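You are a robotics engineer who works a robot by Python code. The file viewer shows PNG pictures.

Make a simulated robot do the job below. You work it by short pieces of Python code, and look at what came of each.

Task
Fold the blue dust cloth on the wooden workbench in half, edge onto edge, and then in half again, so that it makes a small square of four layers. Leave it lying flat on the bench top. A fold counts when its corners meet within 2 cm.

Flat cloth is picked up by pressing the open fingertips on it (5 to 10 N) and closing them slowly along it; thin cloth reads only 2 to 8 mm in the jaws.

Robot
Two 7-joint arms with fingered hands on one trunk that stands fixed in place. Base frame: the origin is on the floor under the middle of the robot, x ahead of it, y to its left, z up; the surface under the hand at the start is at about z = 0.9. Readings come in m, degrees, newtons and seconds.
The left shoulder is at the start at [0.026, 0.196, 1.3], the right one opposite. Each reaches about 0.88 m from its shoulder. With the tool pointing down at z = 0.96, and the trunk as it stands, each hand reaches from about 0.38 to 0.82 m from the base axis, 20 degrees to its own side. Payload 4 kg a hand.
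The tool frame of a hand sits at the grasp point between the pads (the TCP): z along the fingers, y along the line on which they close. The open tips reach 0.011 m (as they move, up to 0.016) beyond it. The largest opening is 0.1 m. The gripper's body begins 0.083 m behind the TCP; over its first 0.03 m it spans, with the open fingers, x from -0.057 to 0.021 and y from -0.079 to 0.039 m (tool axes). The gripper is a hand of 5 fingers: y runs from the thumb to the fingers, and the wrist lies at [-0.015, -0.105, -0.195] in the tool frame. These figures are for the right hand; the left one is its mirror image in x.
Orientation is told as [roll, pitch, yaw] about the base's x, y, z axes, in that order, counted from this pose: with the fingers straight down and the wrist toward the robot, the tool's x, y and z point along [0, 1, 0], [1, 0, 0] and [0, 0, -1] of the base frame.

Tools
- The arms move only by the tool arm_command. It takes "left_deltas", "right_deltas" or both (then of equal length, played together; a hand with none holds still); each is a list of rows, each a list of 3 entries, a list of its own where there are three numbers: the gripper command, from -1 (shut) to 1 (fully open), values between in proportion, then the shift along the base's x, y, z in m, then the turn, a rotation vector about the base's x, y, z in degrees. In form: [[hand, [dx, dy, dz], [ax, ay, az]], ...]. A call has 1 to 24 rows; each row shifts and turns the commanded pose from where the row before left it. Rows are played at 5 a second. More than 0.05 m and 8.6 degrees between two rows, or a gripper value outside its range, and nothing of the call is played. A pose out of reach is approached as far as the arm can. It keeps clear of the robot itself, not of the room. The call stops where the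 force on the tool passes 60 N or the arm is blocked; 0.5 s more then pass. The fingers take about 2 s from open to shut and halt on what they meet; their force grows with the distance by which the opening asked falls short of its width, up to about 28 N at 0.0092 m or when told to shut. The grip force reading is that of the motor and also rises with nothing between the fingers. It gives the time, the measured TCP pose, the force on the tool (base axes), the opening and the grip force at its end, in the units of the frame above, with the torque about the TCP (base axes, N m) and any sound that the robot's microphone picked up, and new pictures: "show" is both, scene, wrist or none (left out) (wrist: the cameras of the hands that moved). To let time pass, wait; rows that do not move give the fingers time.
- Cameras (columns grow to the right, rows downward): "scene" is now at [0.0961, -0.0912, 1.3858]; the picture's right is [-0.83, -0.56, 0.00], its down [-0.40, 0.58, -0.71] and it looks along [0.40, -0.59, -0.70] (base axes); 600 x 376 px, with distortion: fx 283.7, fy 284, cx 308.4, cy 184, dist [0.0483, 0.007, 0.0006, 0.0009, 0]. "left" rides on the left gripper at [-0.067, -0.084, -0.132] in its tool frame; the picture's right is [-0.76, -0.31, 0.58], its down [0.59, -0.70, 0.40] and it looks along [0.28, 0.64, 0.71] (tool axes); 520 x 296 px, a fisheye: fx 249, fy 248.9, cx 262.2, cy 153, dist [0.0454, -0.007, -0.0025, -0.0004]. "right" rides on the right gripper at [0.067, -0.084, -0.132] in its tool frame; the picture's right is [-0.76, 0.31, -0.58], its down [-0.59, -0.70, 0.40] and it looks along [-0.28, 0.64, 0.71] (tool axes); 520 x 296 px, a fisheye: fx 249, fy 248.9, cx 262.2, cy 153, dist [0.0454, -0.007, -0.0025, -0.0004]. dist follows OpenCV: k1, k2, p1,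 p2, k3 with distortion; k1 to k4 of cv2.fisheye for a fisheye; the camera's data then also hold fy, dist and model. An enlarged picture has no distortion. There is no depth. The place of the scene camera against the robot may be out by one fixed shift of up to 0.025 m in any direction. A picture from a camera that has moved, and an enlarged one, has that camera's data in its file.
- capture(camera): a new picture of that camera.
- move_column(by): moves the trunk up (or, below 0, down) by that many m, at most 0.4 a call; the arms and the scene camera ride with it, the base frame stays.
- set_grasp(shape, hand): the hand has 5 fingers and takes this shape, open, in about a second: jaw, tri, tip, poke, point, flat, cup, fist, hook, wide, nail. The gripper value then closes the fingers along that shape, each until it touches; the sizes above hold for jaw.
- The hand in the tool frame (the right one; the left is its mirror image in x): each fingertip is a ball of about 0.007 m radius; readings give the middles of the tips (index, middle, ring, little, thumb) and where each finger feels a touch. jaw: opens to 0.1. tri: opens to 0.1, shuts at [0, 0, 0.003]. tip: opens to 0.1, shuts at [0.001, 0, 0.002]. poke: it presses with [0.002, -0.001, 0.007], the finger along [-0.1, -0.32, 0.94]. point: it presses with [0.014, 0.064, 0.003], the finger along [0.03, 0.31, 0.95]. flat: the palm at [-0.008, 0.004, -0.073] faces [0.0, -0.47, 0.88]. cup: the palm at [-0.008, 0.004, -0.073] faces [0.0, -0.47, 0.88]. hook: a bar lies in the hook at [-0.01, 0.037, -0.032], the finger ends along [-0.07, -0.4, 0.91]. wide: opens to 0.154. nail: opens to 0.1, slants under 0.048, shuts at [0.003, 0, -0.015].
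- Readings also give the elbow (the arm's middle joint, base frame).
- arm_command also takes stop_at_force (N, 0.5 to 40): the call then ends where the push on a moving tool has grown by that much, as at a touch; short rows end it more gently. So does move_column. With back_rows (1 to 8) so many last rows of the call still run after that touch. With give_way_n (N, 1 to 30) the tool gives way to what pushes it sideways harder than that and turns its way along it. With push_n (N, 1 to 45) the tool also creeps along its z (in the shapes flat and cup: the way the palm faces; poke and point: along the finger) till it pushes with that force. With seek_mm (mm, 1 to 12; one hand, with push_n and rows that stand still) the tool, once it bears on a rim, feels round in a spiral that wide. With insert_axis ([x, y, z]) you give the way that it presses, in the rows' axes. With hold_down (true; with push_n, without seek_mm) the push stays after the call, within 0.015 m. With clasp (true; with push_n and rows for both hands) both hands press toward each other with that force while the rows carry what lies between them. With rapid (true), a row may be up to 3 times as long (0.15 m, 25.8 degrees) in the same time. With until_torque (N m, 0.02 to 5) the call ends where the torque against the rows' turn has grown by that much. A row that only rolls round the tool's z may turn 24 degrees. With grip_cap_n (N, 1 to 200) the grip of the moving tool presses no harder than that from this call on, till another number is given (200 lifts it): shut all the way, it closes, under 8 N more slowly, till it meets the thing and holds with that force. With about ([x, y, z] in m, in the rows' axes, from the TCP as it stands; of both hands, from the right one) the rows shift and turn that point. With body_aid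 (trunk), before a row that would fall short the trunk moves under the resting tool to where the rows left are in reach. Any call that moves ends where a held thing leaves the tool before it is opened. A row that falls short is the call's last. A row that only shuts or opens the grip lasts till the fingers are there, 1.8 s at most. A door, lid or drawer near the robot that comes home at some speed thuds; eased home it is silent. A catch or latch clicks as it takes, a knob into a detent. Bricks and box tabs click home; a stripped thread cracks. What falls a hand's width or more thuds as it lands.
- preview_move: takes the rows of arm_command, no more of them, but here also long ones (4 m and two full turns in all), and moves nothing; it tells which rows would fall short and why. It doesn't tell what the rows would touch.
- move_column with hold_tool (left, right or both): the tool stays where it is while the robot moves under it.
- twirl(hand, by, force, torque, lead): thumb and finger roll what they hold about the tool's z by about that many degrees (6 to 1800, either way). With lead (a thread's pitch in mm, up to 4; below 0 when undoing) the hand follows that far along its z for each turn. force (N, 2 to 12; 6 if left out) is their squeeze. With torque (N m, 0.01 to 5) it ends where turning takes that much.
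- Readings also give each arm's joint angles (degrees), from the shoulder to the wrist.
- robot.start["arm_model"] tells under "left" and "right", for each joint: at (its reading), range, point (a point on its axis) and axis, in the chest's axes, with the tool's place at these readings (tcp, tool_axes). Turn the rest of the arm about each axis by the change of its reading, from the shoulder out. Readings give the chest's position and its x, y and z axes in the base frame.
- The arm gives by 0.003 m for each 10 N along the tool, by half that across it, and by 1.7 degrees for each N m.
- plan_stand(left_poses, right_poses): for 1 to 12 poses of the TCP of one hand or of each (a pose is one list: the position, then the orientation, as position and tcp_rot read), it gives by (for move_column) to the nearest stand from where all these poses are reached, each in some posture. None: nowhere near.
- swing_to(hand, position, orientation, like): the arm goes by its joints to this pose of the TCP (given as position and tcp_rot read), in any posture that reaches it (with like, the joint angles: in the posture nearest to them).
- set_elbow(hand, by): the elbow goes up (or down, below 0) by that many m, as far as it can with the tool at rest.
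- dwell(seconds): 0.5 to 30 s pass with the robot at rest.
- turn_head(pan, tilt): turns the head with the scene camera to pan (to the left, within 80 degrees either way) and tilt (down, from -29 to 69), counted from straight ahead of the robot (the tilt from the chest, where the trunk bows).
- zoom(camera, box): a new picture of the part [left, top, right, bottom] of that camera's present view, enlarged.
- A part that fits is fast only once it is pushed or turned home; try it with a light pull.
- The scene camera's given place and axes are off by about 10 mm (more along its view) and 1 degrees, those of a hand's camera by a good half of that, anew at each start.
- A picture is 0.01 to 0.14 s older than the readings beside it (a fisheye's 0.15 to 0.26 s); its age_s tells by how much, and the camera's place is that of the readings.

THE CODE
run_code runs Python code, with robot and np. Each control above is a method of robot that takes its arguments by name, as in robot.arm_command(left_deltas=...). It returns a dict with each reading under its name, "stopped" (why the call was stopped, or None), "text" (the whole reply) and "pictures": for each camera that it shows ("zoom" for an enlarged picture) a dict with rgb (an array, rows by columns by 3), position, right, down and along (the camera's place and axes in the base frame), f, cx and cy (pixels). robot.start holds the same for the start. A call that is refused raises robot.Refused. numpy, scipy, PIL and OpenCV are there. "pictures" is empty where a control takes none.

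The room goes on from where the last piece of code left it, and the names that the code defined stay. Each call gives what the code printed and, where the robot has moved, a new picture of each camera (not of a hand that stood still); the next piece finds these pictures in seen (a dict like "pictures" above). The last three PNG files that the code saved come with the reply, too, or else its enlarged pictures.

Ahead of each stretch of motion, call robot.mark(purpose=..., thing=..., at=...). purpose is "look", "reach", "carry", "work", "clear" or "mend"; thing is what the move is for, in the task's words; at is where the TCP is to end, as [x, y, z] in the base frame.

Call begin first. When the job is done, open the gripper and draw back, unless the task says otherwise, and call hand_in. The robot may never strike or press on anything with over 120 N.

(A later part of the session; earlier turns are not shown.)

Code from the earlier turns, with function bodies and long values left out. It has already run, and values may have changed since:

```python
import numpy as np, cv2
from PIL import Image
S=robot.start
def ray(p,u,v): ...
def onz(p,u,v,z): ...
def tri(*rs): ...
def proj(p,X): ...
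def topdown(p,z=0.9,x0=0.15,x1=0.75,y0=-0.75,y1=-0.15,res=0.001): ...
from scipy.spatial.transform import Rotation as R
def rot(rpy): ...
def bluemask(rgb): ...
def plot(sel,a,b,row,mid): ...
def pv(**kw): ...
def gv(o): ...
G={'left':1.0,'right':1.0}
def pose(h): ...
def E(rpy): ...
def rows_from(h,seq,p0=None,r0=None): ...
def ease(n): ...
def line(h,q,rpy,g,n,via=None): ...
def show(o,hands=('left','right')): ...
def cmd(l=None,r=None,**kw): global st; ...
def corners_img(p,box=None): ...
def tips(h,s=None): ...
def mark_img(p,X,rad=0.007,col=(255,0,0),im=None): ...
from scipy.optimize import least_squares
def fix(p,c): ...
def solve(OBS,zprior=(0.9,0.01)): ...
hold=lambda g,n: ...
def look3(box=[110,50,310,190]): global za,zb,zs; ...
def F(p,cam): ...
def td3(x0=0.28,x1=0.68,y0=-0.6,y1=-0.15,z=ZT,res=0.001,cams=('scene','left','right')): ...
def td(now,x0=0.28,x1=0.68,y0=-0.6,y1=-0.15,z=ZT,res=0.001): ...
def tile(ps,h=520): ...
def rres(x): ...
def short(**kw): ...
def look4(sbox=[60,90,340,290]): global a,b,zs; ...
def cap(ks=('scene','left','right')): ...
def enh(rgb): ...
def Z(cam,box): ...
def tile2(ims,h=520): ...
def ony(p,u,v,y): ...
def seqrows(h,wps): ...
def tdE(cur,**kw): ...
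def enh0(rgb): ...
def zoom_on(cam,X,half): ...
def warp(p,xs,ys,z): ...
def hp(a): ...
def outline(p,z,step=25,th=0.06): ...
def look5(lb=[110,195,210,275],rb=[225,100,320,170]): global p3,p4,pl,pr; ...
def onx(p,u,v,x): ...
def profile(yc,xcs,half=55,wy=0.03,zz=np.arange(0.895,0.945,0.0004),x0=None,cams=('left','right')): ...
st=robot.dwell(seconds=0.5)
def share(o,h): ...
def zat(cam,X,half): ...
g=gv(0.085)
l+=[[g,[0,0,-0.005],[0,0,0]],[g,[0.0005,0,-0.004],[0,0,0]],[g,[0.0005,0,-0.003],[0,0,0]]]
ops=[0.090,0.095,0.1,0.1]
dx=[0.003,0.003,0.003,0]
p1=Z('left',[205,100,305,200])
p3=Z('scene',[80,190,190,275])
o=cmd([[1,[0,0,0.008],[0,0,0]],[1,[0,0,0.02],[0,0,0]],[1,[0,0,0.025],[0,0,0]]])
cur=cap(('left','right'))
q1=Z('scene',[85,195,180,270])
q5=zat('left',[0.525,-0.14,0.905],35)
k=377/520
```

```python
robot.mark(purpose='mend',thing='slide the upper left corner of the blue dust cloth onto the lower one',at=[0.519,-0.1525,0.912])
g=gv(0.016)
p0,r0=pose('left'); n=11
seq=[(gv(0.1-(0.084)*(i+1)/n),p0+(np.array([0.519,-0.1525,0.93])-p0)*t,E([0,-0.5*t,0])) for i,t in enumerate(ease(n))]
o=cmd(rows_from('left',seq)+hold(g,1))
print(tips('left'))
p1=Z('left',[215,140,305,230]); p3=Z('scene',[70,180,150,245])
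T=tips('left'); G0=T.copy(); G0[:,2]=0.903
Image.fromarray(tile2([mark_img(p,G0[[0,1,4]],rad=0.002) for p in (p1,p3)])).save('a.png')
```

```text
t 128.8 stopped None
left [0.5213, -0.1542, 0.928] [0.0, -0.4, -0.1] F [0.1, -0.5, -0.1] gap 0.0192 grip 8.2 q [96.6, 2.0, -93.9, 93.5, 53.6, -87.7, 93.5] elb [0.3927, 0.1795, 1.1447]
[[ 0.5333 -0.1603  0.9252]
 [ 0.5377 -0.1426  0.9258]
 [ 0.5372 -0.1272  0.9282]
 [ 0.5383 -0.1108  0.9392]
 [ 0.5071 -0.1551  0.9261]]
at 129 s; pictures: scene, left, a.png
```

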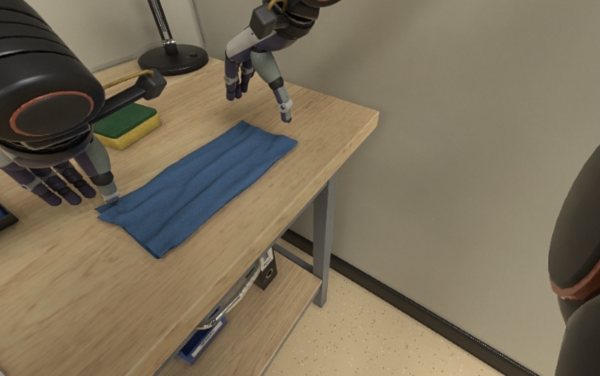

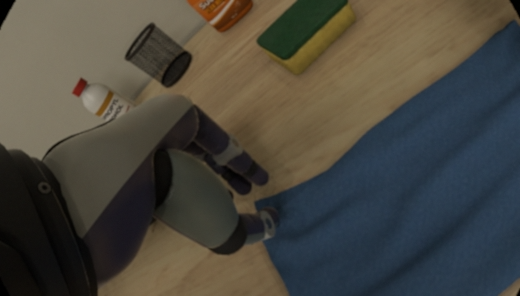

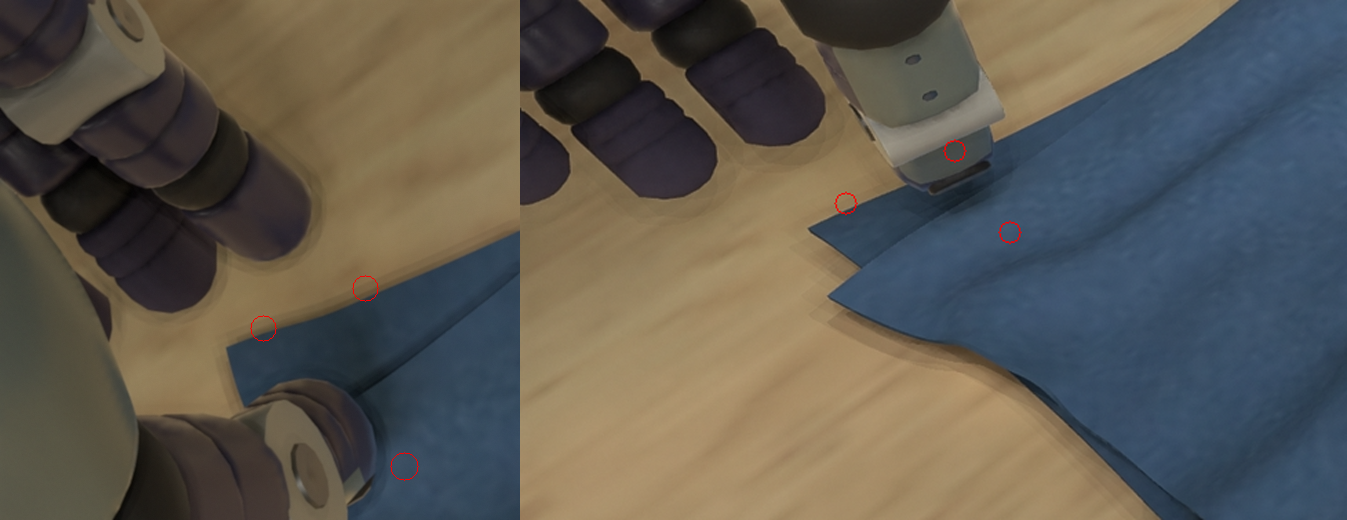

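```python
o=cmd([[g,[-0.0025,0.0007,-0.007],[0,-0.3,0]],[g,[-0.001,0.0003,-0.007],[0,0,0]]])
if not o['stopped']: o=cmd(hold(g,4),push_n=6)
print(o['left_wrist_torque'],share(o,'left'),tips('left'))
p1=Z('left',[215,140,305,230]); p3=Z('scene',[70,180,150,245])
Image.fromarray(tile2([p['rgb'] for p in (p1,p3)])).save('a.png')
```

```text
t 130.4 stopped None
left [0.5194, -0.1517, 0.9157] [0.3, -0.7, 0.0] F [-0.2, -0.2, 0.0] gap 0.0155 grip 0.2 q [95.6, 2.2, -94.9, 94.5, 52.0, -87.8, 94.7] elb [0.395, 0.1809, 1.1393]
t 131.4 stopped None
left [0.5172, -0.1522, 0.9131] [0.2, -0.7, 0.0] F [-1.2, -0.1, 5.6] gap 0.0169 grip 0.1 q [95.2, 2.1, -95.0, 94.4, 51.7, -87.6, 94.7] elb [0.3953, 0.1778, 1.1347]
[0.0, 0.14, 0.02] -0.025000000000000005 [[ 0.5325 -0.1577  0.9087]
 [ 0.5319 -0.1414  0.9101]
 [ 0.5331 -0.1252  0.9135]
 [ 0.5341 -0.1088  0.9246]
 [ 0.5012 -0.1513  0.9101]]
at 131 s; pictures: scene, left, a.png
```

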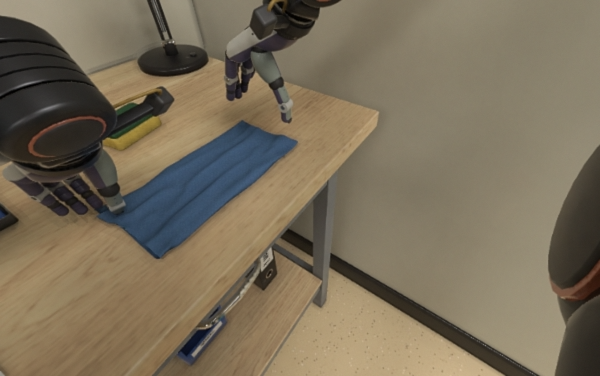

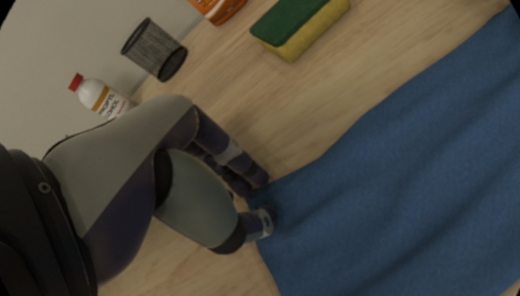

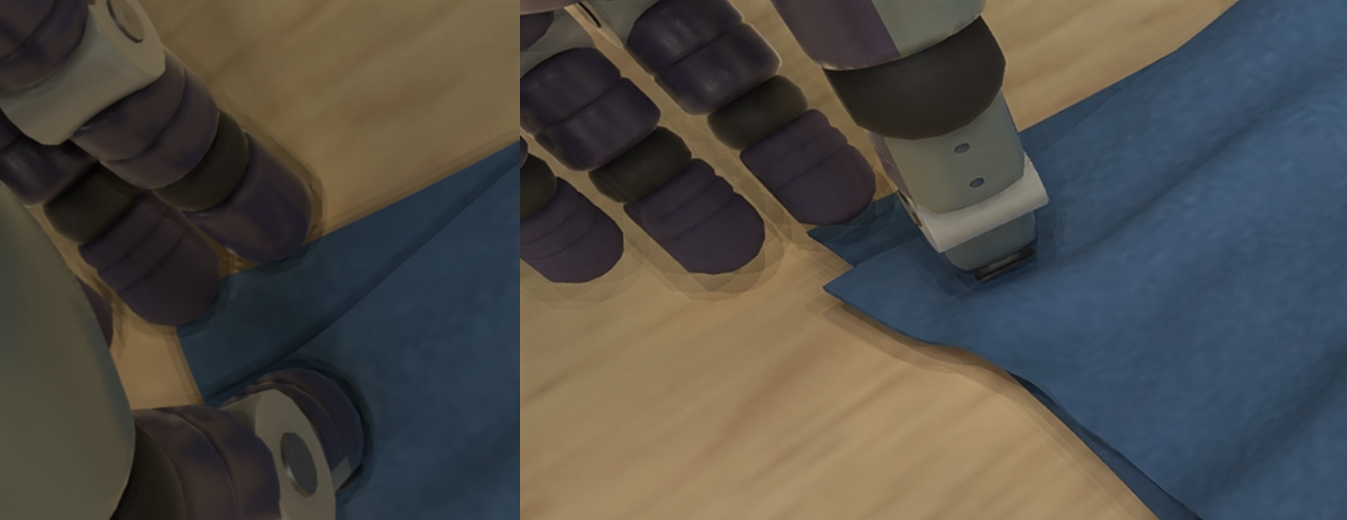

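```python
o=cmd([[g,[0,0,0],[-1.5,1.5,0]],[g,[0,0,0],[-1.5,1.5,0]]]+hold(g,2),push_n=6)
print(o['left_wrist_torque'],share(o,'left'),tips('left'))
p1=Z('left',[215,140,305,230]); p3=Z('scene',[70,180,150,245])
Image.fromarray(tile2([p['rgb'] for p in (p1,p3)])).save('a.png')
```

```text
t 132.4 stopped None
left [0.5175, -0.1507, 0.9121] [-3.0, 2.0, -0.1] F [0.9, -0.6, 5.5] gap 0.015 grip 0.0 q [94.1, 4.1, -93.1, 94.5, 53.3, -85.3, 94.0] elb [0.3943, 0.1907, 1.1295]
[0.06, -0.02, -0.03] 0.0036363636363636364 [[ 0.5325 -0.1565  0.9073]
 [ 0.5316 -0.14    0.9078]
 [ 0.5334 -0.1238  0.9102]
 [ 0.5349 -0.1068  0.9203]
 [ 0.5017 -0.1503  0.9089]]
at 132 s; pictures: scene, left, a.png
```

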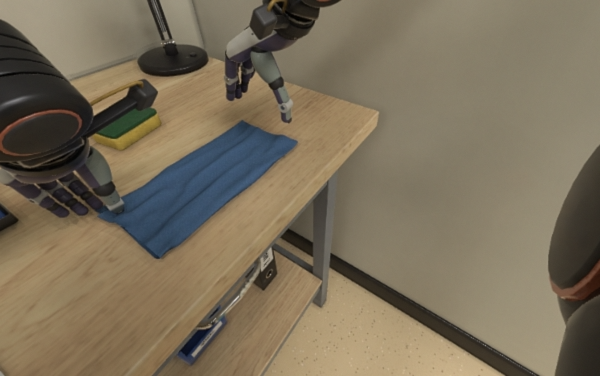

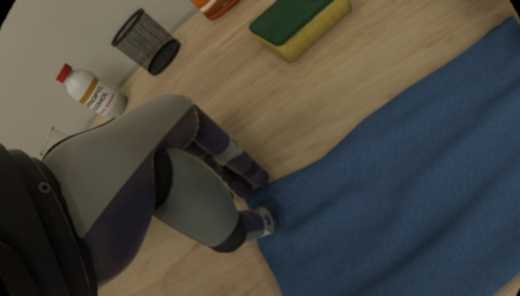

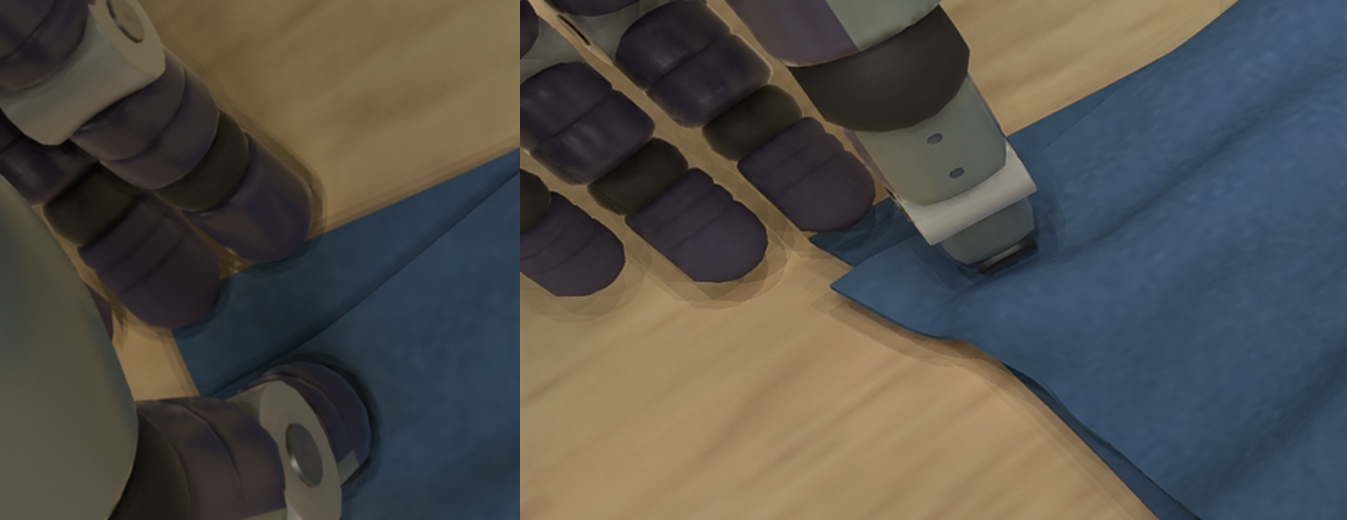

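```python
ops=[0.012,0.008,0.004,0.0005]
o=cmd([[gv(a),[0.0018,0,0],[0,0,0]] for a in ops],push_n=5,grip_cap_n=8)
print(o['left_wrist_torque'],share(o,'left'),tips('left'))
p1=Z('left',[215,140,305,230]); p3=Z('scene',[70,180,180,270])
Image.fromarray(tile2([p['rgb'] for p in (p1,p3)])).save('a.png')
```

```text
t 133.7 stopped None
left [0.5256, -0.1508, 0.9118] [-2.8, 2.0, -0.1] F [0.6, 0.4, 2.5] gap 0.0127 grip 7.9 q [93.8, 3.8, -93.2, 92.9, 53.2, -84.6, 92.8] elb [0.3918, 0.1891, 1.1266]
[0.08, 0.0, 0.01] -0.0 [[ 0.5331 -0.1568  0.9097]
 [ 0.5354 -0.1394  0.9102]
 [ 0.5345 -0.123   0.91  ]
 [ 0.5366 -0.1075  0.92  ]
 [ 0.521  -0.1509  0.9135]]
at 134 s; pictures: scene, left, a.png
```

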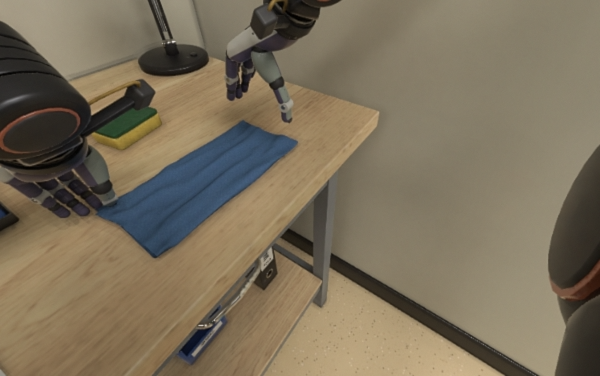

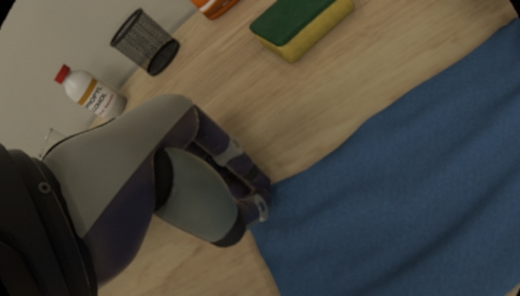

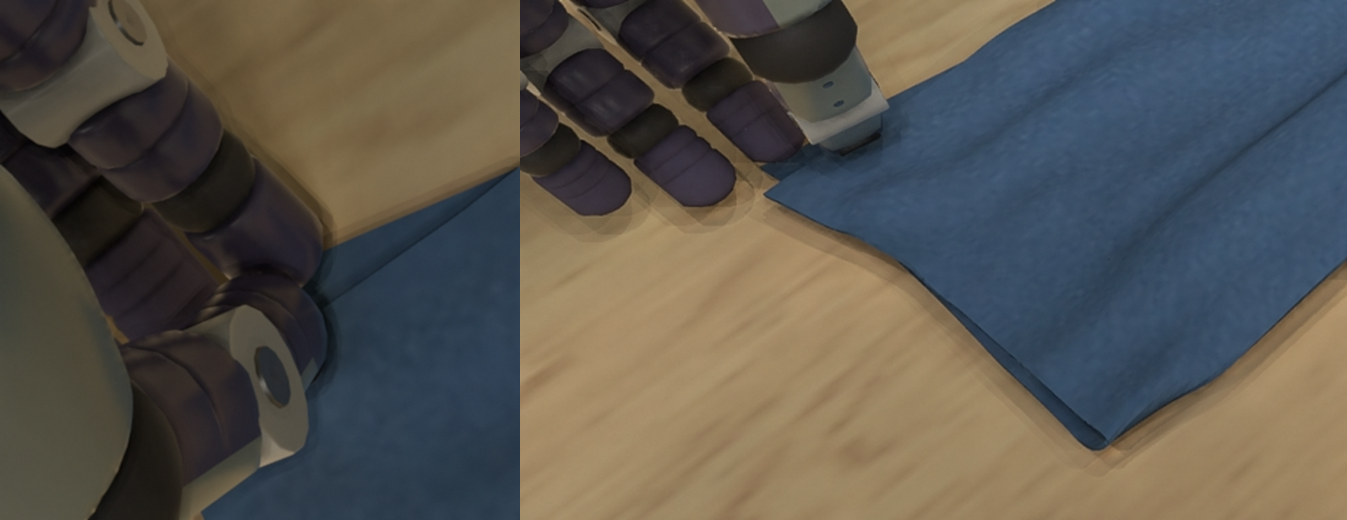

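```python
robot.mark(purpose='clear',thing='blue dust cloth',at=[0.49,-0.155,0.97])
o=cmd([[gv(0.006),[0,0,0.005],[0,0,0]],[gv(0.014),[-0.001,0,0.012],[1,-0.7,0]],[gv(0.024),[-0.010,-0.001,0.02],[1,-0.7,0]],[gv(0.034),[-0.014,-0.002,0.015],[0.8,-0.6,0]],[gv(0.04),[-0.01,-0.001,0.006],[0,0,0]]])
cur=cap(('left','right'))
Image.fromarray(tdE(cur,x0=0.35,x1=0.57)).save('td.png')
q1=Z('scene',[85,195,180,270]); q5=zat('left',[0.53,-0.135,0.905],35); q6=zat('right',[0.53,-0.135,0.905],25)
Image.fromarray(tile2([enh(p['rgb']) for p in (q1,q5,q6)],480)).save('b.png')
```

```text
t 136.0 stopped None
left [0.4897, -0.1549, 0.9649] [0.1, 0.3, 0.0] F [0.5, 0.2, 0.3] gap 0.0396 grip 0.0 q [98.6, 2.0, -89.5, 98.7, 56.8, -94.2, 95.3] elb [0.3895, 0.1782, 1.1566]
at 136 s; pictures: scene, left, td.png, b.png
```

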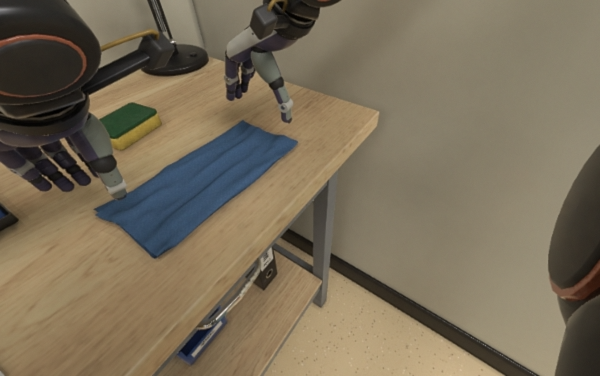

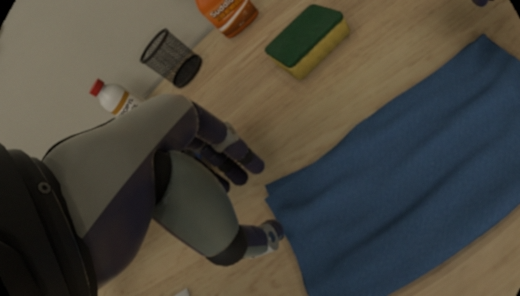

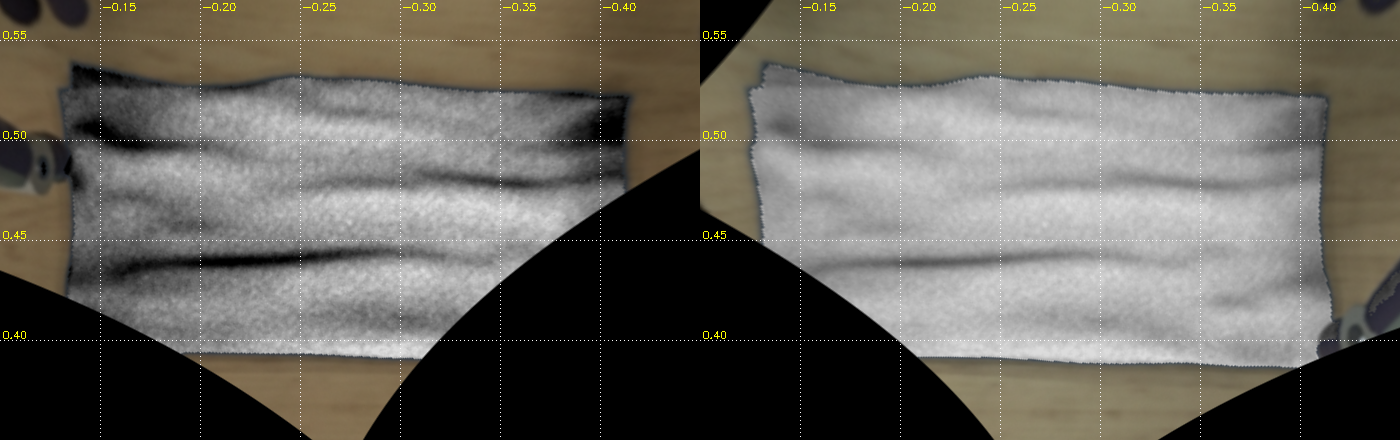

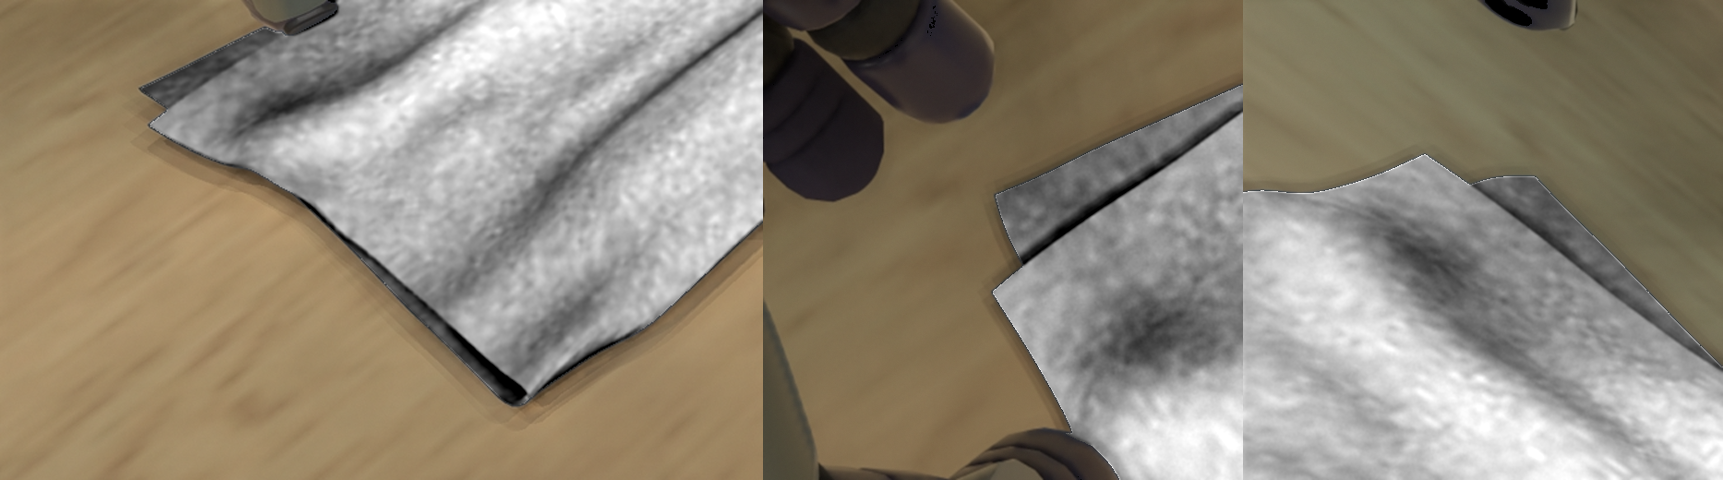

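```python
k=377/480;k5=520/480
Au=tri(ray(q1,149*k,124*k),ray(q5,(992-763)*k5,292*k5),ray(q6,(1425-1243)*k5,154*k5));Dl=tri(ray(q1,139*k,89*k),ray(q5,(995-763)*k5,195*k5),ray(q6,(1535-1243)*k5,177*k5))
print(Au,Dl,np.linalg.norm(Au[0]-Dl[0]))
print('nose',onz(q1,525*k,400*k,0.907))
def goto_rows(h,wps):
    p,r=pose(h); out=[]
    for q,rpy in wps:
        s=E(rpy); out.append([0,[float(v) for v in np.array(q)-p],[float(v) for v in (s*r.inv()).as_rotvec(degrees=True)]]); p=np.array(q); r=s
    return out
for name,xl,xr in [('left near',0.41,0.505),('left far',0.505,0.41)]:
  for yl,yr in [(-90,90),(-75,75),(-60,60)]:
    wl=[([xl,-0.27,0.96],[0,0,yl]),([xl,-0.273,0.912],[0,0,yl]),([xl,-0.273,1.06],[0,0,yl])]
    wr=[([xr,-0.28,0.96],[0,0,yr]),([xr,-0.273,0.912],[0,0,yr]),([xr,-0.273,1.06],[0,0,yr])]
    print(name,yl,yr,short(left_deltas=goto_rows('left',wl),right_deltas=goto_rows('right',wr)))
```

```text
(array([ 0.5209, -0.1306,  0.9082]), [0.0008941806230836922, 0.0010315926781340424, 0.0011021893746161724]) (array([ 0.5373, -0.1352,  0.9043]), [0.000853510426457676, 0.0010389345508439807, 0.001059981352098018]) 0.017499678557795665
nose [ 0.3965 -0.1343  0.907 ]
left near -90 90 every row is in reach
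left near -75 75 every row is in reach
left near -60 60 every row is in reach
left far -90 90 every row is in reach
left far -75 75 every row is in reach
left far -60 60 every row is in reach
at 136 s; pictures: scene
```

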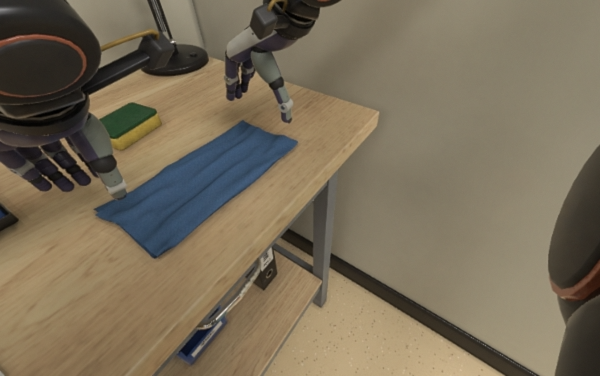

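```python
XN,XF,YC=0.408,0.505,-0.273
g=gv(0.040)
def approach(h,q,yaw,g,n,via):
    p,r=pose(h); q=np.array(q); w=(E([0,0,yaw])*r.inv()).as_rotvec(); g0=G[h]; seq=[]
    for i,t in enumerate(ease(n)):
        u=min(1,(i+1)/(n-2)); tt=t**1.5
        x=(1-tt)**2*p+2*tt*(1-tt)*np.array(via)+tt*tt*q
        seq.append((g0+(g-g0)*u,x,R.from_rotvec(w*u)*r))
    return rows_from(h,seq)
l=approach('left',[XN,YC,0.935],-90,g,13,[0.415,-0.21,0.975])
r=approach('right',[XF,YC,0.935],90,g,13,[0.505,-0.34,0.98])
def tail(tilt,ys,ye):
    return [[0,[0,0,-0.023],[0,0,0]],[0,[0,0,0.138],[0,0,0]],[0,[0,ys-YC,0],[tilt/2,0,0]],[0,[0,-0.06,-0.03],[tilt/2,0,0]],[0,[0,(ye-ys+0.06)/2,-0.045],[0,0,0]],[0,[0,(ye-ys+0.06)/2,-0.05],[0,0,0]]]
print(short(left_deltas=l,right_deltas=r))
for tilt,ys,ye in [(30,-0.12,-0.29),(40,-0.10,-0.27),(45,-0.08,-0.25),(20,-0.12,-0.29)]:
    print(tilt,ys,ye,short(left_deltas=l+tail(tilt,ys,ye),right_deltas=r+tail(tilt,ys,ye)))
print(R.from_rotvec([30,0,0],degrees=True).apply([0,0,-1]))
```

```text
every row is in reach
30 -0.12 -0.29 left hand would fall short: row 19 (row 19: joint 2 at its end (1 is at the shoulder); short by 0.027 m and 0.0 degrees; no clear posture reaches the last pose from here; it does with the tool turned by [-11.0, -9.0, -5.0] degrees about the base axes; with bod
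40 -0.1 -0.27 left hand would fall short: row 19 (row 19: the arm would meet the other arm; short by 0.065 m and 0.0 degrees; no clear posture reaches the last pose from here; it does with the tool turned by [-11.0, -8.0, -7.0] degrees about the base axes; with body_aid the
45 -0.08 -0.25 left hand would fall short: row 18, 19 (row 18: the arm would meet the other arm; short by 0.018 m and 0.0 degrees; no clear posture reaches the last pose from here; it does with the tool turned by [-11.0, -8.0, -7.0] degrees about the base axes; with body_aid
20 -0.12 -0.29 every row is in reach
[ 0.     0.5   -0.866]
at 136 s; pictures: scene
```

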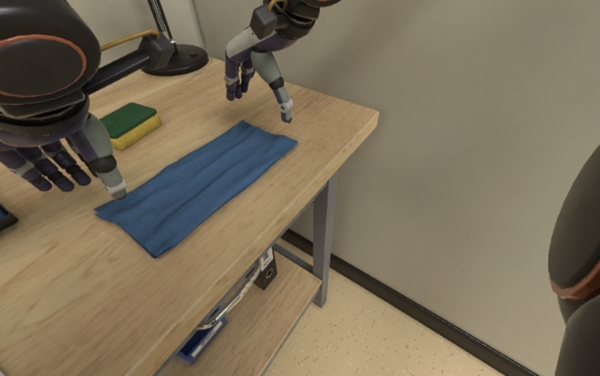

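```python
for tilt,ys,ye in [(30,-0.08,-0.25),(30,-0.05,-0.22),(35,-0.05,-0.22),(25,-0.10,-0.27),(40,-0.03,-0.2)]:
    print(tilt,ys,ye,short(left_deltas=l+tail(tilt,ys,ye),right_deltas=r+tail(tilt,ys,ye))[:140])
def tail2(tilt,ye):
    return [[0,[0,0,-0.023],[0,0,0]],[0,[0,0,0.138],[-tilt/2,0,0]],[0,[0,0.06,-0.03],[-tilt/2,0,0]],[0,[0,(ye-YC-0.06)/2,-0.045],[0,0,0]],[0,[0,(ye-YC-0.06)/2,-0.05],[0,0,0]]]
for tilt in (25,35,45):
    print('to the left',tilt,short(left_deltas=l+tail2(tilt,-0.11),right_deltas=r+tail2(tilt,-0.11))[:140])
```

```text
30 -0.08 -0.25 right hand would fall short: row 17, 18, 19 (row 17: joint 1, 5 at its end (1 is at the shoulder); short by 0.009 m and 2.0 degrees; another
30 -0.05 -0.22 right hand would fall short: row 17, 18, 19 (row 17: joint 1, 5 at its end (1 is at the shoulder); short by 0.009 m and 2.0 degrees; another
35 -0.05 -0.22 left hand would fall short: row 19 (row 19: the arm would meet the other arm; short by 0.019 m and 0.0 degrees; another posture of the arm r
25 -0.1 -0.27 right hand would fall short: row 19 (row 19: joint 1, 5 at its end (1 is at the shoulder); short by 0.062 m and 1.0 degrees; another posture
40 -0.03 -0.2 left hand would fall short: row 19 (row 19: the arm would meet the other arm; short by 0.069 m and 0.0 degrees; another posture of the arm r
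to the left 25 every row is in reach
to the left 35 right hand would fall short: row 18 (row 18: joint 1, 2 at its end (1 is at the shoulder); short by 0.025 m and 0.0 degrees; another posture
to the left 45 right hand would fall short: row 18 (row 18: joint 1, 2 at its end (1 is at the shoulder); short by 0.073 m and 0.0 degrees; the last pose i
at 136 s; pictures: scene
```

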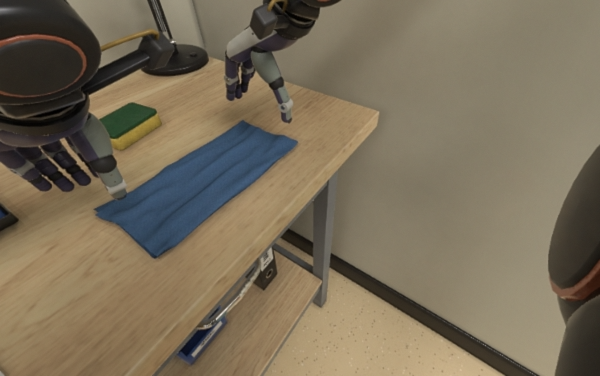

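```python
AM=S['arm_model']
CP=np.array(st['chest position']);CA=np.array(st['chest axes']).T
def fk(h,q):
    m=AM[h]; Rm=np.eye(3);t=np.zeros(3);pts=[]
    for i in range(7):
        a=np.array(m['axis'][i]);a=a/np.linalg.norm(a);p=np.array(m['point'][i])
        pts.append(Rm@p+t)
        Ri=R.from_rotvec(a*np.radians(q[i]-m['at'][i])).as_matrix()
        t=Rm@(p-Ri@p)+t; Rm=Rm@Ri
    return CP+CA@(Rm@np.array(m['tcp'])+t),CA@Rm@np.array(m['tool_axes']).T,[CP+CA@x for x in pts]
x_,M_,pts=fk('right',st['right_joint angles']);print(x_,st['right_position'],pts[3],st['right_elbow'])
def ik(h,x,M,q0,ez=None):
    lim=np.array(AM[h]['range'])
    def f(q):
        p,Mm,pts=fk(h,q)
        r=list((p-x)*100)+list(R.from_matrix(Mm@M.T).as_rotvec()*20)+list((q-q0)*0.0005)
        if ez is not None: r.append((pts[3][2]-ez)*5)
        return r
    s=least_squares(f,np.clip(q0,lim[:,0]+1e-3,lim[:,1]-1e-3),bounds=(lim[:,0],lim[:,1]))
    return s.x,np.linalg.norm(s.fun[:6]),fk(h,s.x)[2][3]
def MR(yaw,tilt): return R.from_rotvec([tilt,0,0],degrees=True).as_matrix()@rot([0,0,yaw])
poses=[([0.449,-0.388,0.973],0,0),([0.48,-0.36,0.973],45,0),([XF,YC,0.912],90,0),([XF,YC,1.05],90,0),([XF,-0.09,1.05],90,15),([XF,-0.15,1.02],90,30),([XF,-0.25,0.925],90,30)]
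for ez in (1.36,1.28,1.2,1.12,1.04):
    q=np.array(st['right_joint angles'],float)
    for e in np.linspace(1.38,ez,5): q,_,_=ik('right',np.array(poses[0][0]),MR(0,0),q,e)
    print('elbow z',ez)
    for x,yaw,tilt in poses:
        q,e,el=ik('right',np.array(x),MR(yaw,tilt),q,ez); print('   ',x,yaw,tilt,np.round(q).astype(int),round(e,2),el.round(2))
```

```text
[ 0.4479 -0.3869  0.9732] [0.4477, -0.3878, 0.9731] [ 0.1111 -0.429   1.3846] [0.1119, -0.4297, 1.3844]
elbow z 1.36
    [0.449, -0.388, 0.973] 0 0 [  1 132 -19 125  82 -18  50] 0.0 [ 0.1  -0.46  1.36]
    [0.48, -0.36, 0.973] 45 0 [-13 128  -7 106 164 -32 -66] 0.01 [ 0.14 -0.47  1.33]
    [0.505, -0.273, 0.912] 90 0 [-46 132  23  91 164 -53 -97] 0.03 [ 0.25 -0.44  1.27]
    [0.505, -0.273, 1.05] 90 0 [-31 133  25  88 164 -68 -87] 0.01 [ 0.22 -0.44  1.32]
    [0.505, -0.09, 1.05] 90 15 [-49 134  51  98 164 -50 -74] 0.03 [ 0.27 -0.43  1.27]
    [0.505, -0.15, 1.02] 90 30 [-66 119  66  96 164 -56 -84] 0.75 [ 0.24 -0.48  1.19]
    [0.505, -0.25, 0.925] 90 30 [-66 114  53  90 164 -61 -99] 2.83 [ 0.21 -0.5   1.17]
elbow z 1.28
    [0.449, -0.388, 0.973] 0 0 [ 11 115 -16 125  79 -37  44] 0.0 [ 0.07 -0.51  1.28]
    [0.48, -0.36, 0.973] 45 0 [-11 117   1 106 140 -37 -47] 0.0 [ 0.12 -0.5   1.28]
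    [0.505, -0.273, 0.912] 90 0 [-46 132  23  91 164 -53 -97] 0.01 [ 0.25 -0.44  1.27]
    [0.505, -0.273, 1.05] 90 0 [-38 126  39  88 153 -71 -79] 0.0 [ 0.22 -0.46  1.28]
    [0.505, -0.09, 1.05] 90 15 [-49 134  51  98 164 -50 -74] 0.0 [ 0.27 -0.43  1.27]
    [0.505, -0.15, 1.02] 90 30 [-66 119  66  96 164 -56 -84] 0.75 [ 0.24 -0.48  1.19]
    [0.505, -0.25, 0.925] 90 30 [-66 114  53  90 164 -61 -99] 2.83 [ 0.21 -0.5   1.17]
elbow z 1.2
    [0.449, -0.388, 0.973] 0 0 [ 26 101 -22 125  76 -52  39] 0.0 [ 0.06 -0.53  1.2 ]
    [0.48, -0.36, 0.973] 45 0 [ 151   81 -147  106  115  -53  -30] 0.01 [ 0.11 -0.53  1.18]
    [0.505, -0.273, 0.912] 90 0 [ 120   60 -130   91  141  -60  -81] 0.0 [ 0.23 -0.48  1.2 ]
    [0.505, -0.273, 1.05] 90 0 [ 117   62 -102   88  133  -81  -65] 0.0 [ 0.22 -0.49  1.2 ]
    [0.505, -0.09, 1.05] 90 15 [ 112   52 -101   98  142  -57  -57] 0.0 [ 0.28 -0.45  1.2 ]
    [0.505, -0.15, 1.02] 90 30 [ 110   61 -110   95  164  -57  -84] 0.01 [ 0.24 -0.48  1.18]
    [0.505, -0.25, 0.925] 90 30 [  96   65 -108   82  164  -69 -100] 0.03 [ 0.22 -0.49  1.13]
elbow z 1.12
    [0.449, -0.388, 0.973] 0 0 [ 146   95 -132  125   71  -67   34] 0.0 [ 0.06 -0.54  1.12]
    [0.48, -0.36, 0.973] 45 0 [ 64  83 -51 106 104 -65 -26] 0.0 [ 0.11 -0.53  1.12]
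    [0.505, -0.273, 0.912] 90 0 [ 88  64 -86  91 121 -73 -69] 0.0 [ 0.22 -0.49  1.12]
    [0.505, -0.273, 1.05] 90 0 [ 85  60 -57  88 116 -95 -56] 0.0 [ 0.24 -0.48  1.12]
    [0.505, -0.09, 1.05] 90 15 [ 88  50 -68  98 123 -68 -45] 0.0 [ 0.29 -0.44  1.12]
    [0.505, -0.15, 1.02] 90 30 [ 88  62 -81  95 148 -62 -73] 0.0 [ 0.24 -0.48  1.12]
    [0.505, -0.25, 0.925] 90 30 [  91   66 -100   82  161  -70  -97] 0.0 [ 0.22 -0.5   1.12]
elbow z 1.04
    [0.449, -0.388, 0.973] 0 0 [ 162   97 -147  125   70  -70   33] 0.05 [ 0.06 -0.54  1.1 ]
    [0.48, -0.36, 0.973] 45 0 [ 32  69  -7 106  92 -81 -23] 0.0 [ 0.13 -0.51  1.04]
    [0.505, -0.273, 0.912] 90 0 [ 60  58 -44  91 105 -88 -63] 0.0 [ 0.22 -0.48  1.04]
    [0.505, -0.273, 1.05] 90 0 [  66   45  -21   88   98 -114  -49] 0.0 [ 0.28 -0.43  1.04]
    [0.505, -0.09, 1.05] 90 15 [ 69  40 -39  98 107 -84 -37] 0.0 [ 0.31 -0.4   1.04]
    [0.505, -0.15, 1.02] 90 30 [ 63  54 -43  95 129 -73 -59] 0.0 [ 0.24 -0.46  1.04]
    [0.505, -0.25, 0.925] 90 30 [ 57  62 -51  82 138 -78 -83] 0.0 [ 0.21 -0.49  1.04]
at 136 s; pictures: none, as the robot has not moved
```

```python
q0=np.array(st['right_joint angles'],float)
for tgt in ([XF,-0.30,0.985],[XF,-0.31,1.0]):
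  for ez in (1.06,1.10):
    q1_,e,el=ik('right',np.array(tgt),MR(90,0),np.array([65,55,-45,90,105,-95,-60.]),ez)
    print(tgt,ez,q1_.round(),round(e,3),el)
    for t in np.linspace(0,1,7):
        p,Mm,pts=fk('right',q0+(q1_-q0)*t); print('   ',p.round(3),'z',Mm[:,2].round(2),'wrist',pts[5].round(2),'elb',pts[3].round(2))
```

```text
[0.505, -0.3, 0.985] 1.06 [ 66.  58. -39.  88. 107. -98. -61.] 0.0 [ 0.2337 -0.4756  1.06  ]
    [ 0.448 -0.387  0.973] z [-0.  0. -1.] wrist [ 0.34 -0.4   1.17] elb [ 0.11 -0.43  1.38]
    [ 0.452 -0.455  0.984] z [ 0.02 -0.1  -0.99] wrist [ 0.34 -0.45  1.18] elb [ 0.07 -0.48  1.33]
    [ 0.447 -0.487  0.97 ] z [-0.03 -0.12 -0.99] wrist [ 0.35 -0.48  1.17] elb [ 0.05 -0.52  1.26]
    [ 0.45  -0.478  0.949] z [-0.1  -0.09 -0.99] wrist [ 0.37 -0.5   1.16] elb [ 0.06 -0.54  1.18]
    [ 0.465 -0.436  0.938] z [-0.13 -0.06 -0.99] wrist [ 0.41 -0.49  1.15] elb [ 0.1  -0.54  1.12]
    [ 0.486 -0.372  0.949] z [-0.1  -0.04 -0.99] wrist [ 0.47 -0.46  1.15] elb [ 0.16 -0.51  1.07]
    [ 0.505 -0.3    0.985] z [-0.  0. -1.] wrist [ 0.52 -0.41  1.18] elb [ 0.23 -0.48  1.06]
[0.505, -0.3, 0.985] 1.1 [ 78.  63. -58.  88. 115. -90. -64.] 0.0 [ 0.2239 -0.4899  1.0998]
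    [ 0.448 -0.387  0.973] z [-0.  0. -1.] wrist [ 0.34 -0.4   1.17] elb [ 0.11 -0.43  1.38]
    [ 0.444 -0.466  0.984] z [ 0.02 -0.09 -1.  ] wrist [ 0.33 -0.46  1.18] elb [ 0.06 -0.48  1.33]
    [ 0.433 -0.5    0.965] z [-0.04 -0.09 -1.  ] wrist [ 0.34 -0.5   1.16] elb [ 0.03 -0.52  1.26]
    [ 0.436 -0.487  0.938] z [-0.11 -0.05 -0.99] wrist [ 0.36 -0.51  1.14] elb [ 0.04 -0.54  1.19]
    [ 0.456 -0.439  0.926] z [-0.14 -0.02 -0.99] wrist [ 0.4  -0.5   1.13] elb [ 0.09 -0.54  1.13]
    [ 0.482 -0.372  0.942] z [-0.1  -0.01 -0.99] wrist [ 0.46 -0.47  1.14] elb [ 0.15 -0.52  1.1 ]
    [ 0.505 -0.3    0.985] z [-0.  0. -1.] wrist [ 0.52 -0.41  1.18] elb [ 0.22 -0.49  1.1 ]
[0.505, -0.31, 1.0] 1.06 [  66.   57.  -35.   86.  106. -102.  -60.] 0.0 [ 0.2376 -0.473   1.0601]
    [ 0.448 -0.387  0.973] z [-0.  0. -1.] wrist [ 0.34 -0.4   1.17] elb [ 0.11 -0.43  1.38]
    [ 0.454 -0.456  0.987] z [ 0.02 -0.1  -0.99] wrist [ 0.34 -0.45  1.18] elb [ 0.07 -0.48  1.33]
    [ 0.451 -0.49   0.977] z [-0.03 -0.13 -0.99] wrist [ 0.35 -0.48  1.18] elb [ 0.05 -0.52  1.26]
    [ 0.453 -0.483  0.958] z [-0.1  -0.1  -0.99] wrist [ 0.37 -0.5   1.16] elb [ 0.06 -0.54  1.18]
    [ 0.467 -0.442  0.949] z [-0.13 -0.07 -0.99] wrist [ 0.41 -0.5   1.16] elb [ 0.1  -0.54  1.12]
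    [ 0.488 -0.38   0.962] z [-0.1  -0.04 -0.99] wrist [ 0.47 -0.47  1.16] elb [ 0.16 -0.51  1.07]
    [ 0.505 -0.31   1.   ] z [-0.  0. -1.] wrist [ 0.52 -0.42  1.19] elb [ 0.24 -0.47  1.06]
[0.505, -0.31, 1.0] 1.1 [ 77.  63. -55.  86. 115. -93. -63.] 0.0 [ 0.2254 -0.489   1.0999]
    [ 0.448 -0.387  0.973] z [-0.  0. -1.] wrist [ 0.34 -0.4   1.17] elb [ 0.11 -0.43  1.38]
    [ 0.446 -0.467  0.987] z [ 0.02 -0.09 -1.  ] wrist [ 0.34 -0.46  1.18] elb [ 0.06 -0.48  1.33]
    [ 0.436 -0.502  0.971] z [-0.04 -0.1  -0.99] wrist [ 0.34 -0.5   1.17] elb [ 0.03 -0.52  1.26]
    [ 0.439 -0.492  0.947] z [-0.11 -0.06 -0.99] wrist [ 0.36 -0.52  1.15] elb [ 0.04 -0.54  1.19]
    [ 0.457 -0.446  0.937] z [-0.14 -0.03 -0.99] wrist [ 0.4  -0.51  1.14] elb [ 0.09 -0.54  1.13]
    [ 0.483 -0.38   0.955] z [-0.1  -0.02 -0.99] wrist [ 0.46 -0.48  1.15] elb [ 0.15 -0.52  1.1 ]
    [ 0.505 -0.31   1.   ] z [-0.  0. -1.] wrist [ 0.52 -0.42  1.19] elb [ 0.23 -0.49  1.1 ]
at 136 s; pictures: none, as the robot has not moved
```

```python
robot.mark(purpose='reach',thing='middle line of the folded blue dust cloth',at=[XF,YC,0.912])
st=robot.swing_to(hand='right',position=[XF,-0.31,1.0],orientation=[0,0,90],like=[66,57,-35,86,106,-102,-60]); show(st)
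l=approach('left',[XN,YC,0.94],-90,g,13,[0.415,-0.21,0.975])
r=approach('right',[XF,YC,0.94],90,g,13,[0.505,-0.29,0.985])
print(short(left_deltas=l,right_deltas=r))
def tail(tilt,ys,ye):
    return [[0,[0,0,-0.028],[0,0,0]],[0,[0,0,0.138],[0,0,0]],[0,[0,ys-YC,0],[tilt/2,0,0]],[0,[0,-0.06,-0.03],[tilt/2,0,0]],[0,[0,(ye-ys+0.06)/2,-0.045],[0,0,0]],[0,[0,(ye-ys+0.06)/2,-0.05],[0,0,0]]]
for tilt,ys,ye in [(30,-0.08,-0.25),(25,-0.10,-0.27),(30,-0.05,-0.22),(35,-0.05,-0.22)]:
    print(tilt,ys,ye,short(left_deltas=l+tail(tilt,ys,ye),right_deltas=r+tail(tilt,ys,ye))[:140])
```

```text
t 139.4 stopped None
left [0.4903, -0.1548, 0.9645] [0.1, 0.3, 0.1] F [0.3, 0.1, 0.4] gap 0.0396 grip 0.1 q [99.1, 2.0, -90.3, 98.6, 57.2, -93.4, 95.7] elb [0.3898, 0.1782, 1.1605]
right [0.5042, -0.3101, 1.0009] [-0.2, -0.1, 90.3] F [0.1, -0.3, -0.1] gap 0.0996 grip 0.0 q [66.1, 57.2, -36.1, 86.6, 106.8, -101.1, -60.7] elb [0.2354, -0.4754, 1.0635]
every row is in reach
30 -0.08 -0.25 every row is in reach
25 -0.1 -0.27 every row is in reach
30 -0.05 -0.22 every row is in reach
35 -0.05 -0.22 every row is in reach
at 139 s; pictures: scene, right
```

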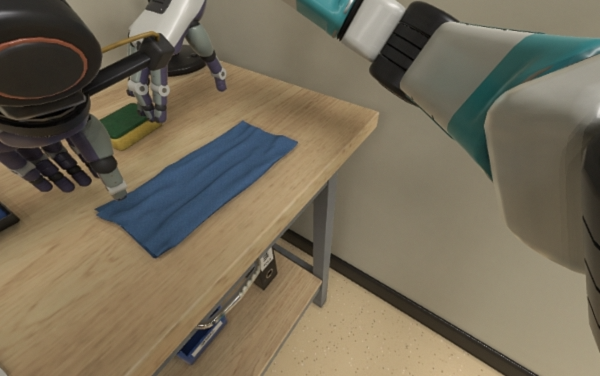

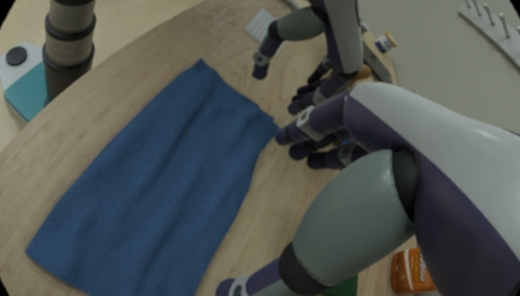

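```python
q2=Z('scene',[230,108,310,165]); q4=Z('right',[10,200,106,296])
Image.fromarray(tile2([q2['rgb'],q4['rgb']],480)).save('a.png')
O=outline(q2,0.905,12,0.06); print(O[O[:,1]<-0.39][:,:2].round(3).tolist())
rF=F(seen['right'],'right'); print(onz(rF,26,251,0.907),onz(rF,201,58,0.907))
YN,YF=-0.272,-0.2735
l=approach('left',[XN,YN,0.935],-90,g,13,[0.415,-0.21,0.975])
r=approach('right',[XF,YF,0.935],90,g,13,[0.505,-0.29,0.985])
t=short(left_deltas=l,right_deltas=r);print(t)
if 'every row is in reach' in t:
    o=cmd(l,r)
    print(tips('left'),tips('right'))
    cur=cap(('left','right'))
    Image.fromarray(td(cur,x0=0.36,x1=0.56,y0=-0.44,y1=-0.11,res=0.0005,z=0.907)).save('td.png')
```

```text
[[0.523, -0.414], [0.522, -0.408], [0.522, -0.403], [0.522, -0.397], [0.522, -0.392], [0.388, -0.393], [0.388, -0.399], [0.389, -0.404], [0.39, -0.41], [0.391, -0.415], [0.395, -0.417], [0.399, -0.417], [0.403, -0.417], [0.407, -0.417], [0.412, -0.417], [0.416, -0.417], [0.42, -0.418], [0.425, -0.418], [0.428, -0.417], [0.431, -0.415], [0.434, -0.413], [0.436, -0.411], [0.44, -0.41], [0.444, -0.41], [0.448, -0.41], [0.452, -0.409], [0.456, -0.409], [0.46, -0.409], [0.465, -0.409], [0.47, -0.41], [0.476, -0.411], [0.481, -0.411], [0.484, -0.41], [0.489, -0.41], [0.494, -0.411], [0.498, -0.41], [0.503, -0.411], [0.508, -0.411], [0.513, -0.412], [0.52, -0.414]]
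[ 0.3863 -0.4119  0.907 ] [ 0.3938 -0.1302  0.907 ]
every row is in reach
t 143.0 stopped None
left [0.4071, -0.2727, 0.9372] [-0.1, 0.2, -89.8] F [0.1, 0.1, -0.1] gap 0.0397 grip 0.1 q [90.8, -3.0, -85.7, 86.9, 85.4, -57.5, -0.3] elb [0.3886, 0.1457, 1.1109]
right [0.5047, -0.2738, 0.9341] [0.4, 0.1, 89.8] F [0.4, -0.1, -0.2] gap 0.0405 grip 0.0 q [59.4, 56.2, -39.1, 91.3, 103.8, -92.2, -60.1] elb [0.2305, -0.4692, 1.0371]
[[ 0.4022 -0.2995  0.9329]
 [ 0.4183 -0.2993  0.9332]
 [ 0.4348 -0.3006  0.9375]
 [ 0.4496 -0.3012  0.9494]
 [ 0.4071 -0.2447  0.9346]] [[ 0.4992 -0.2463  0.9296]
 [ 0.5152 -0.2466  0.9301]
 [ 0.5315 -0.2458  0.9329]
 [ 0.547  -0.2447  0.9463]
 [ 0.5046 -0.3017  0.9304]]
at 143 s; pictures: scene, right, left, a.png, td.png
```

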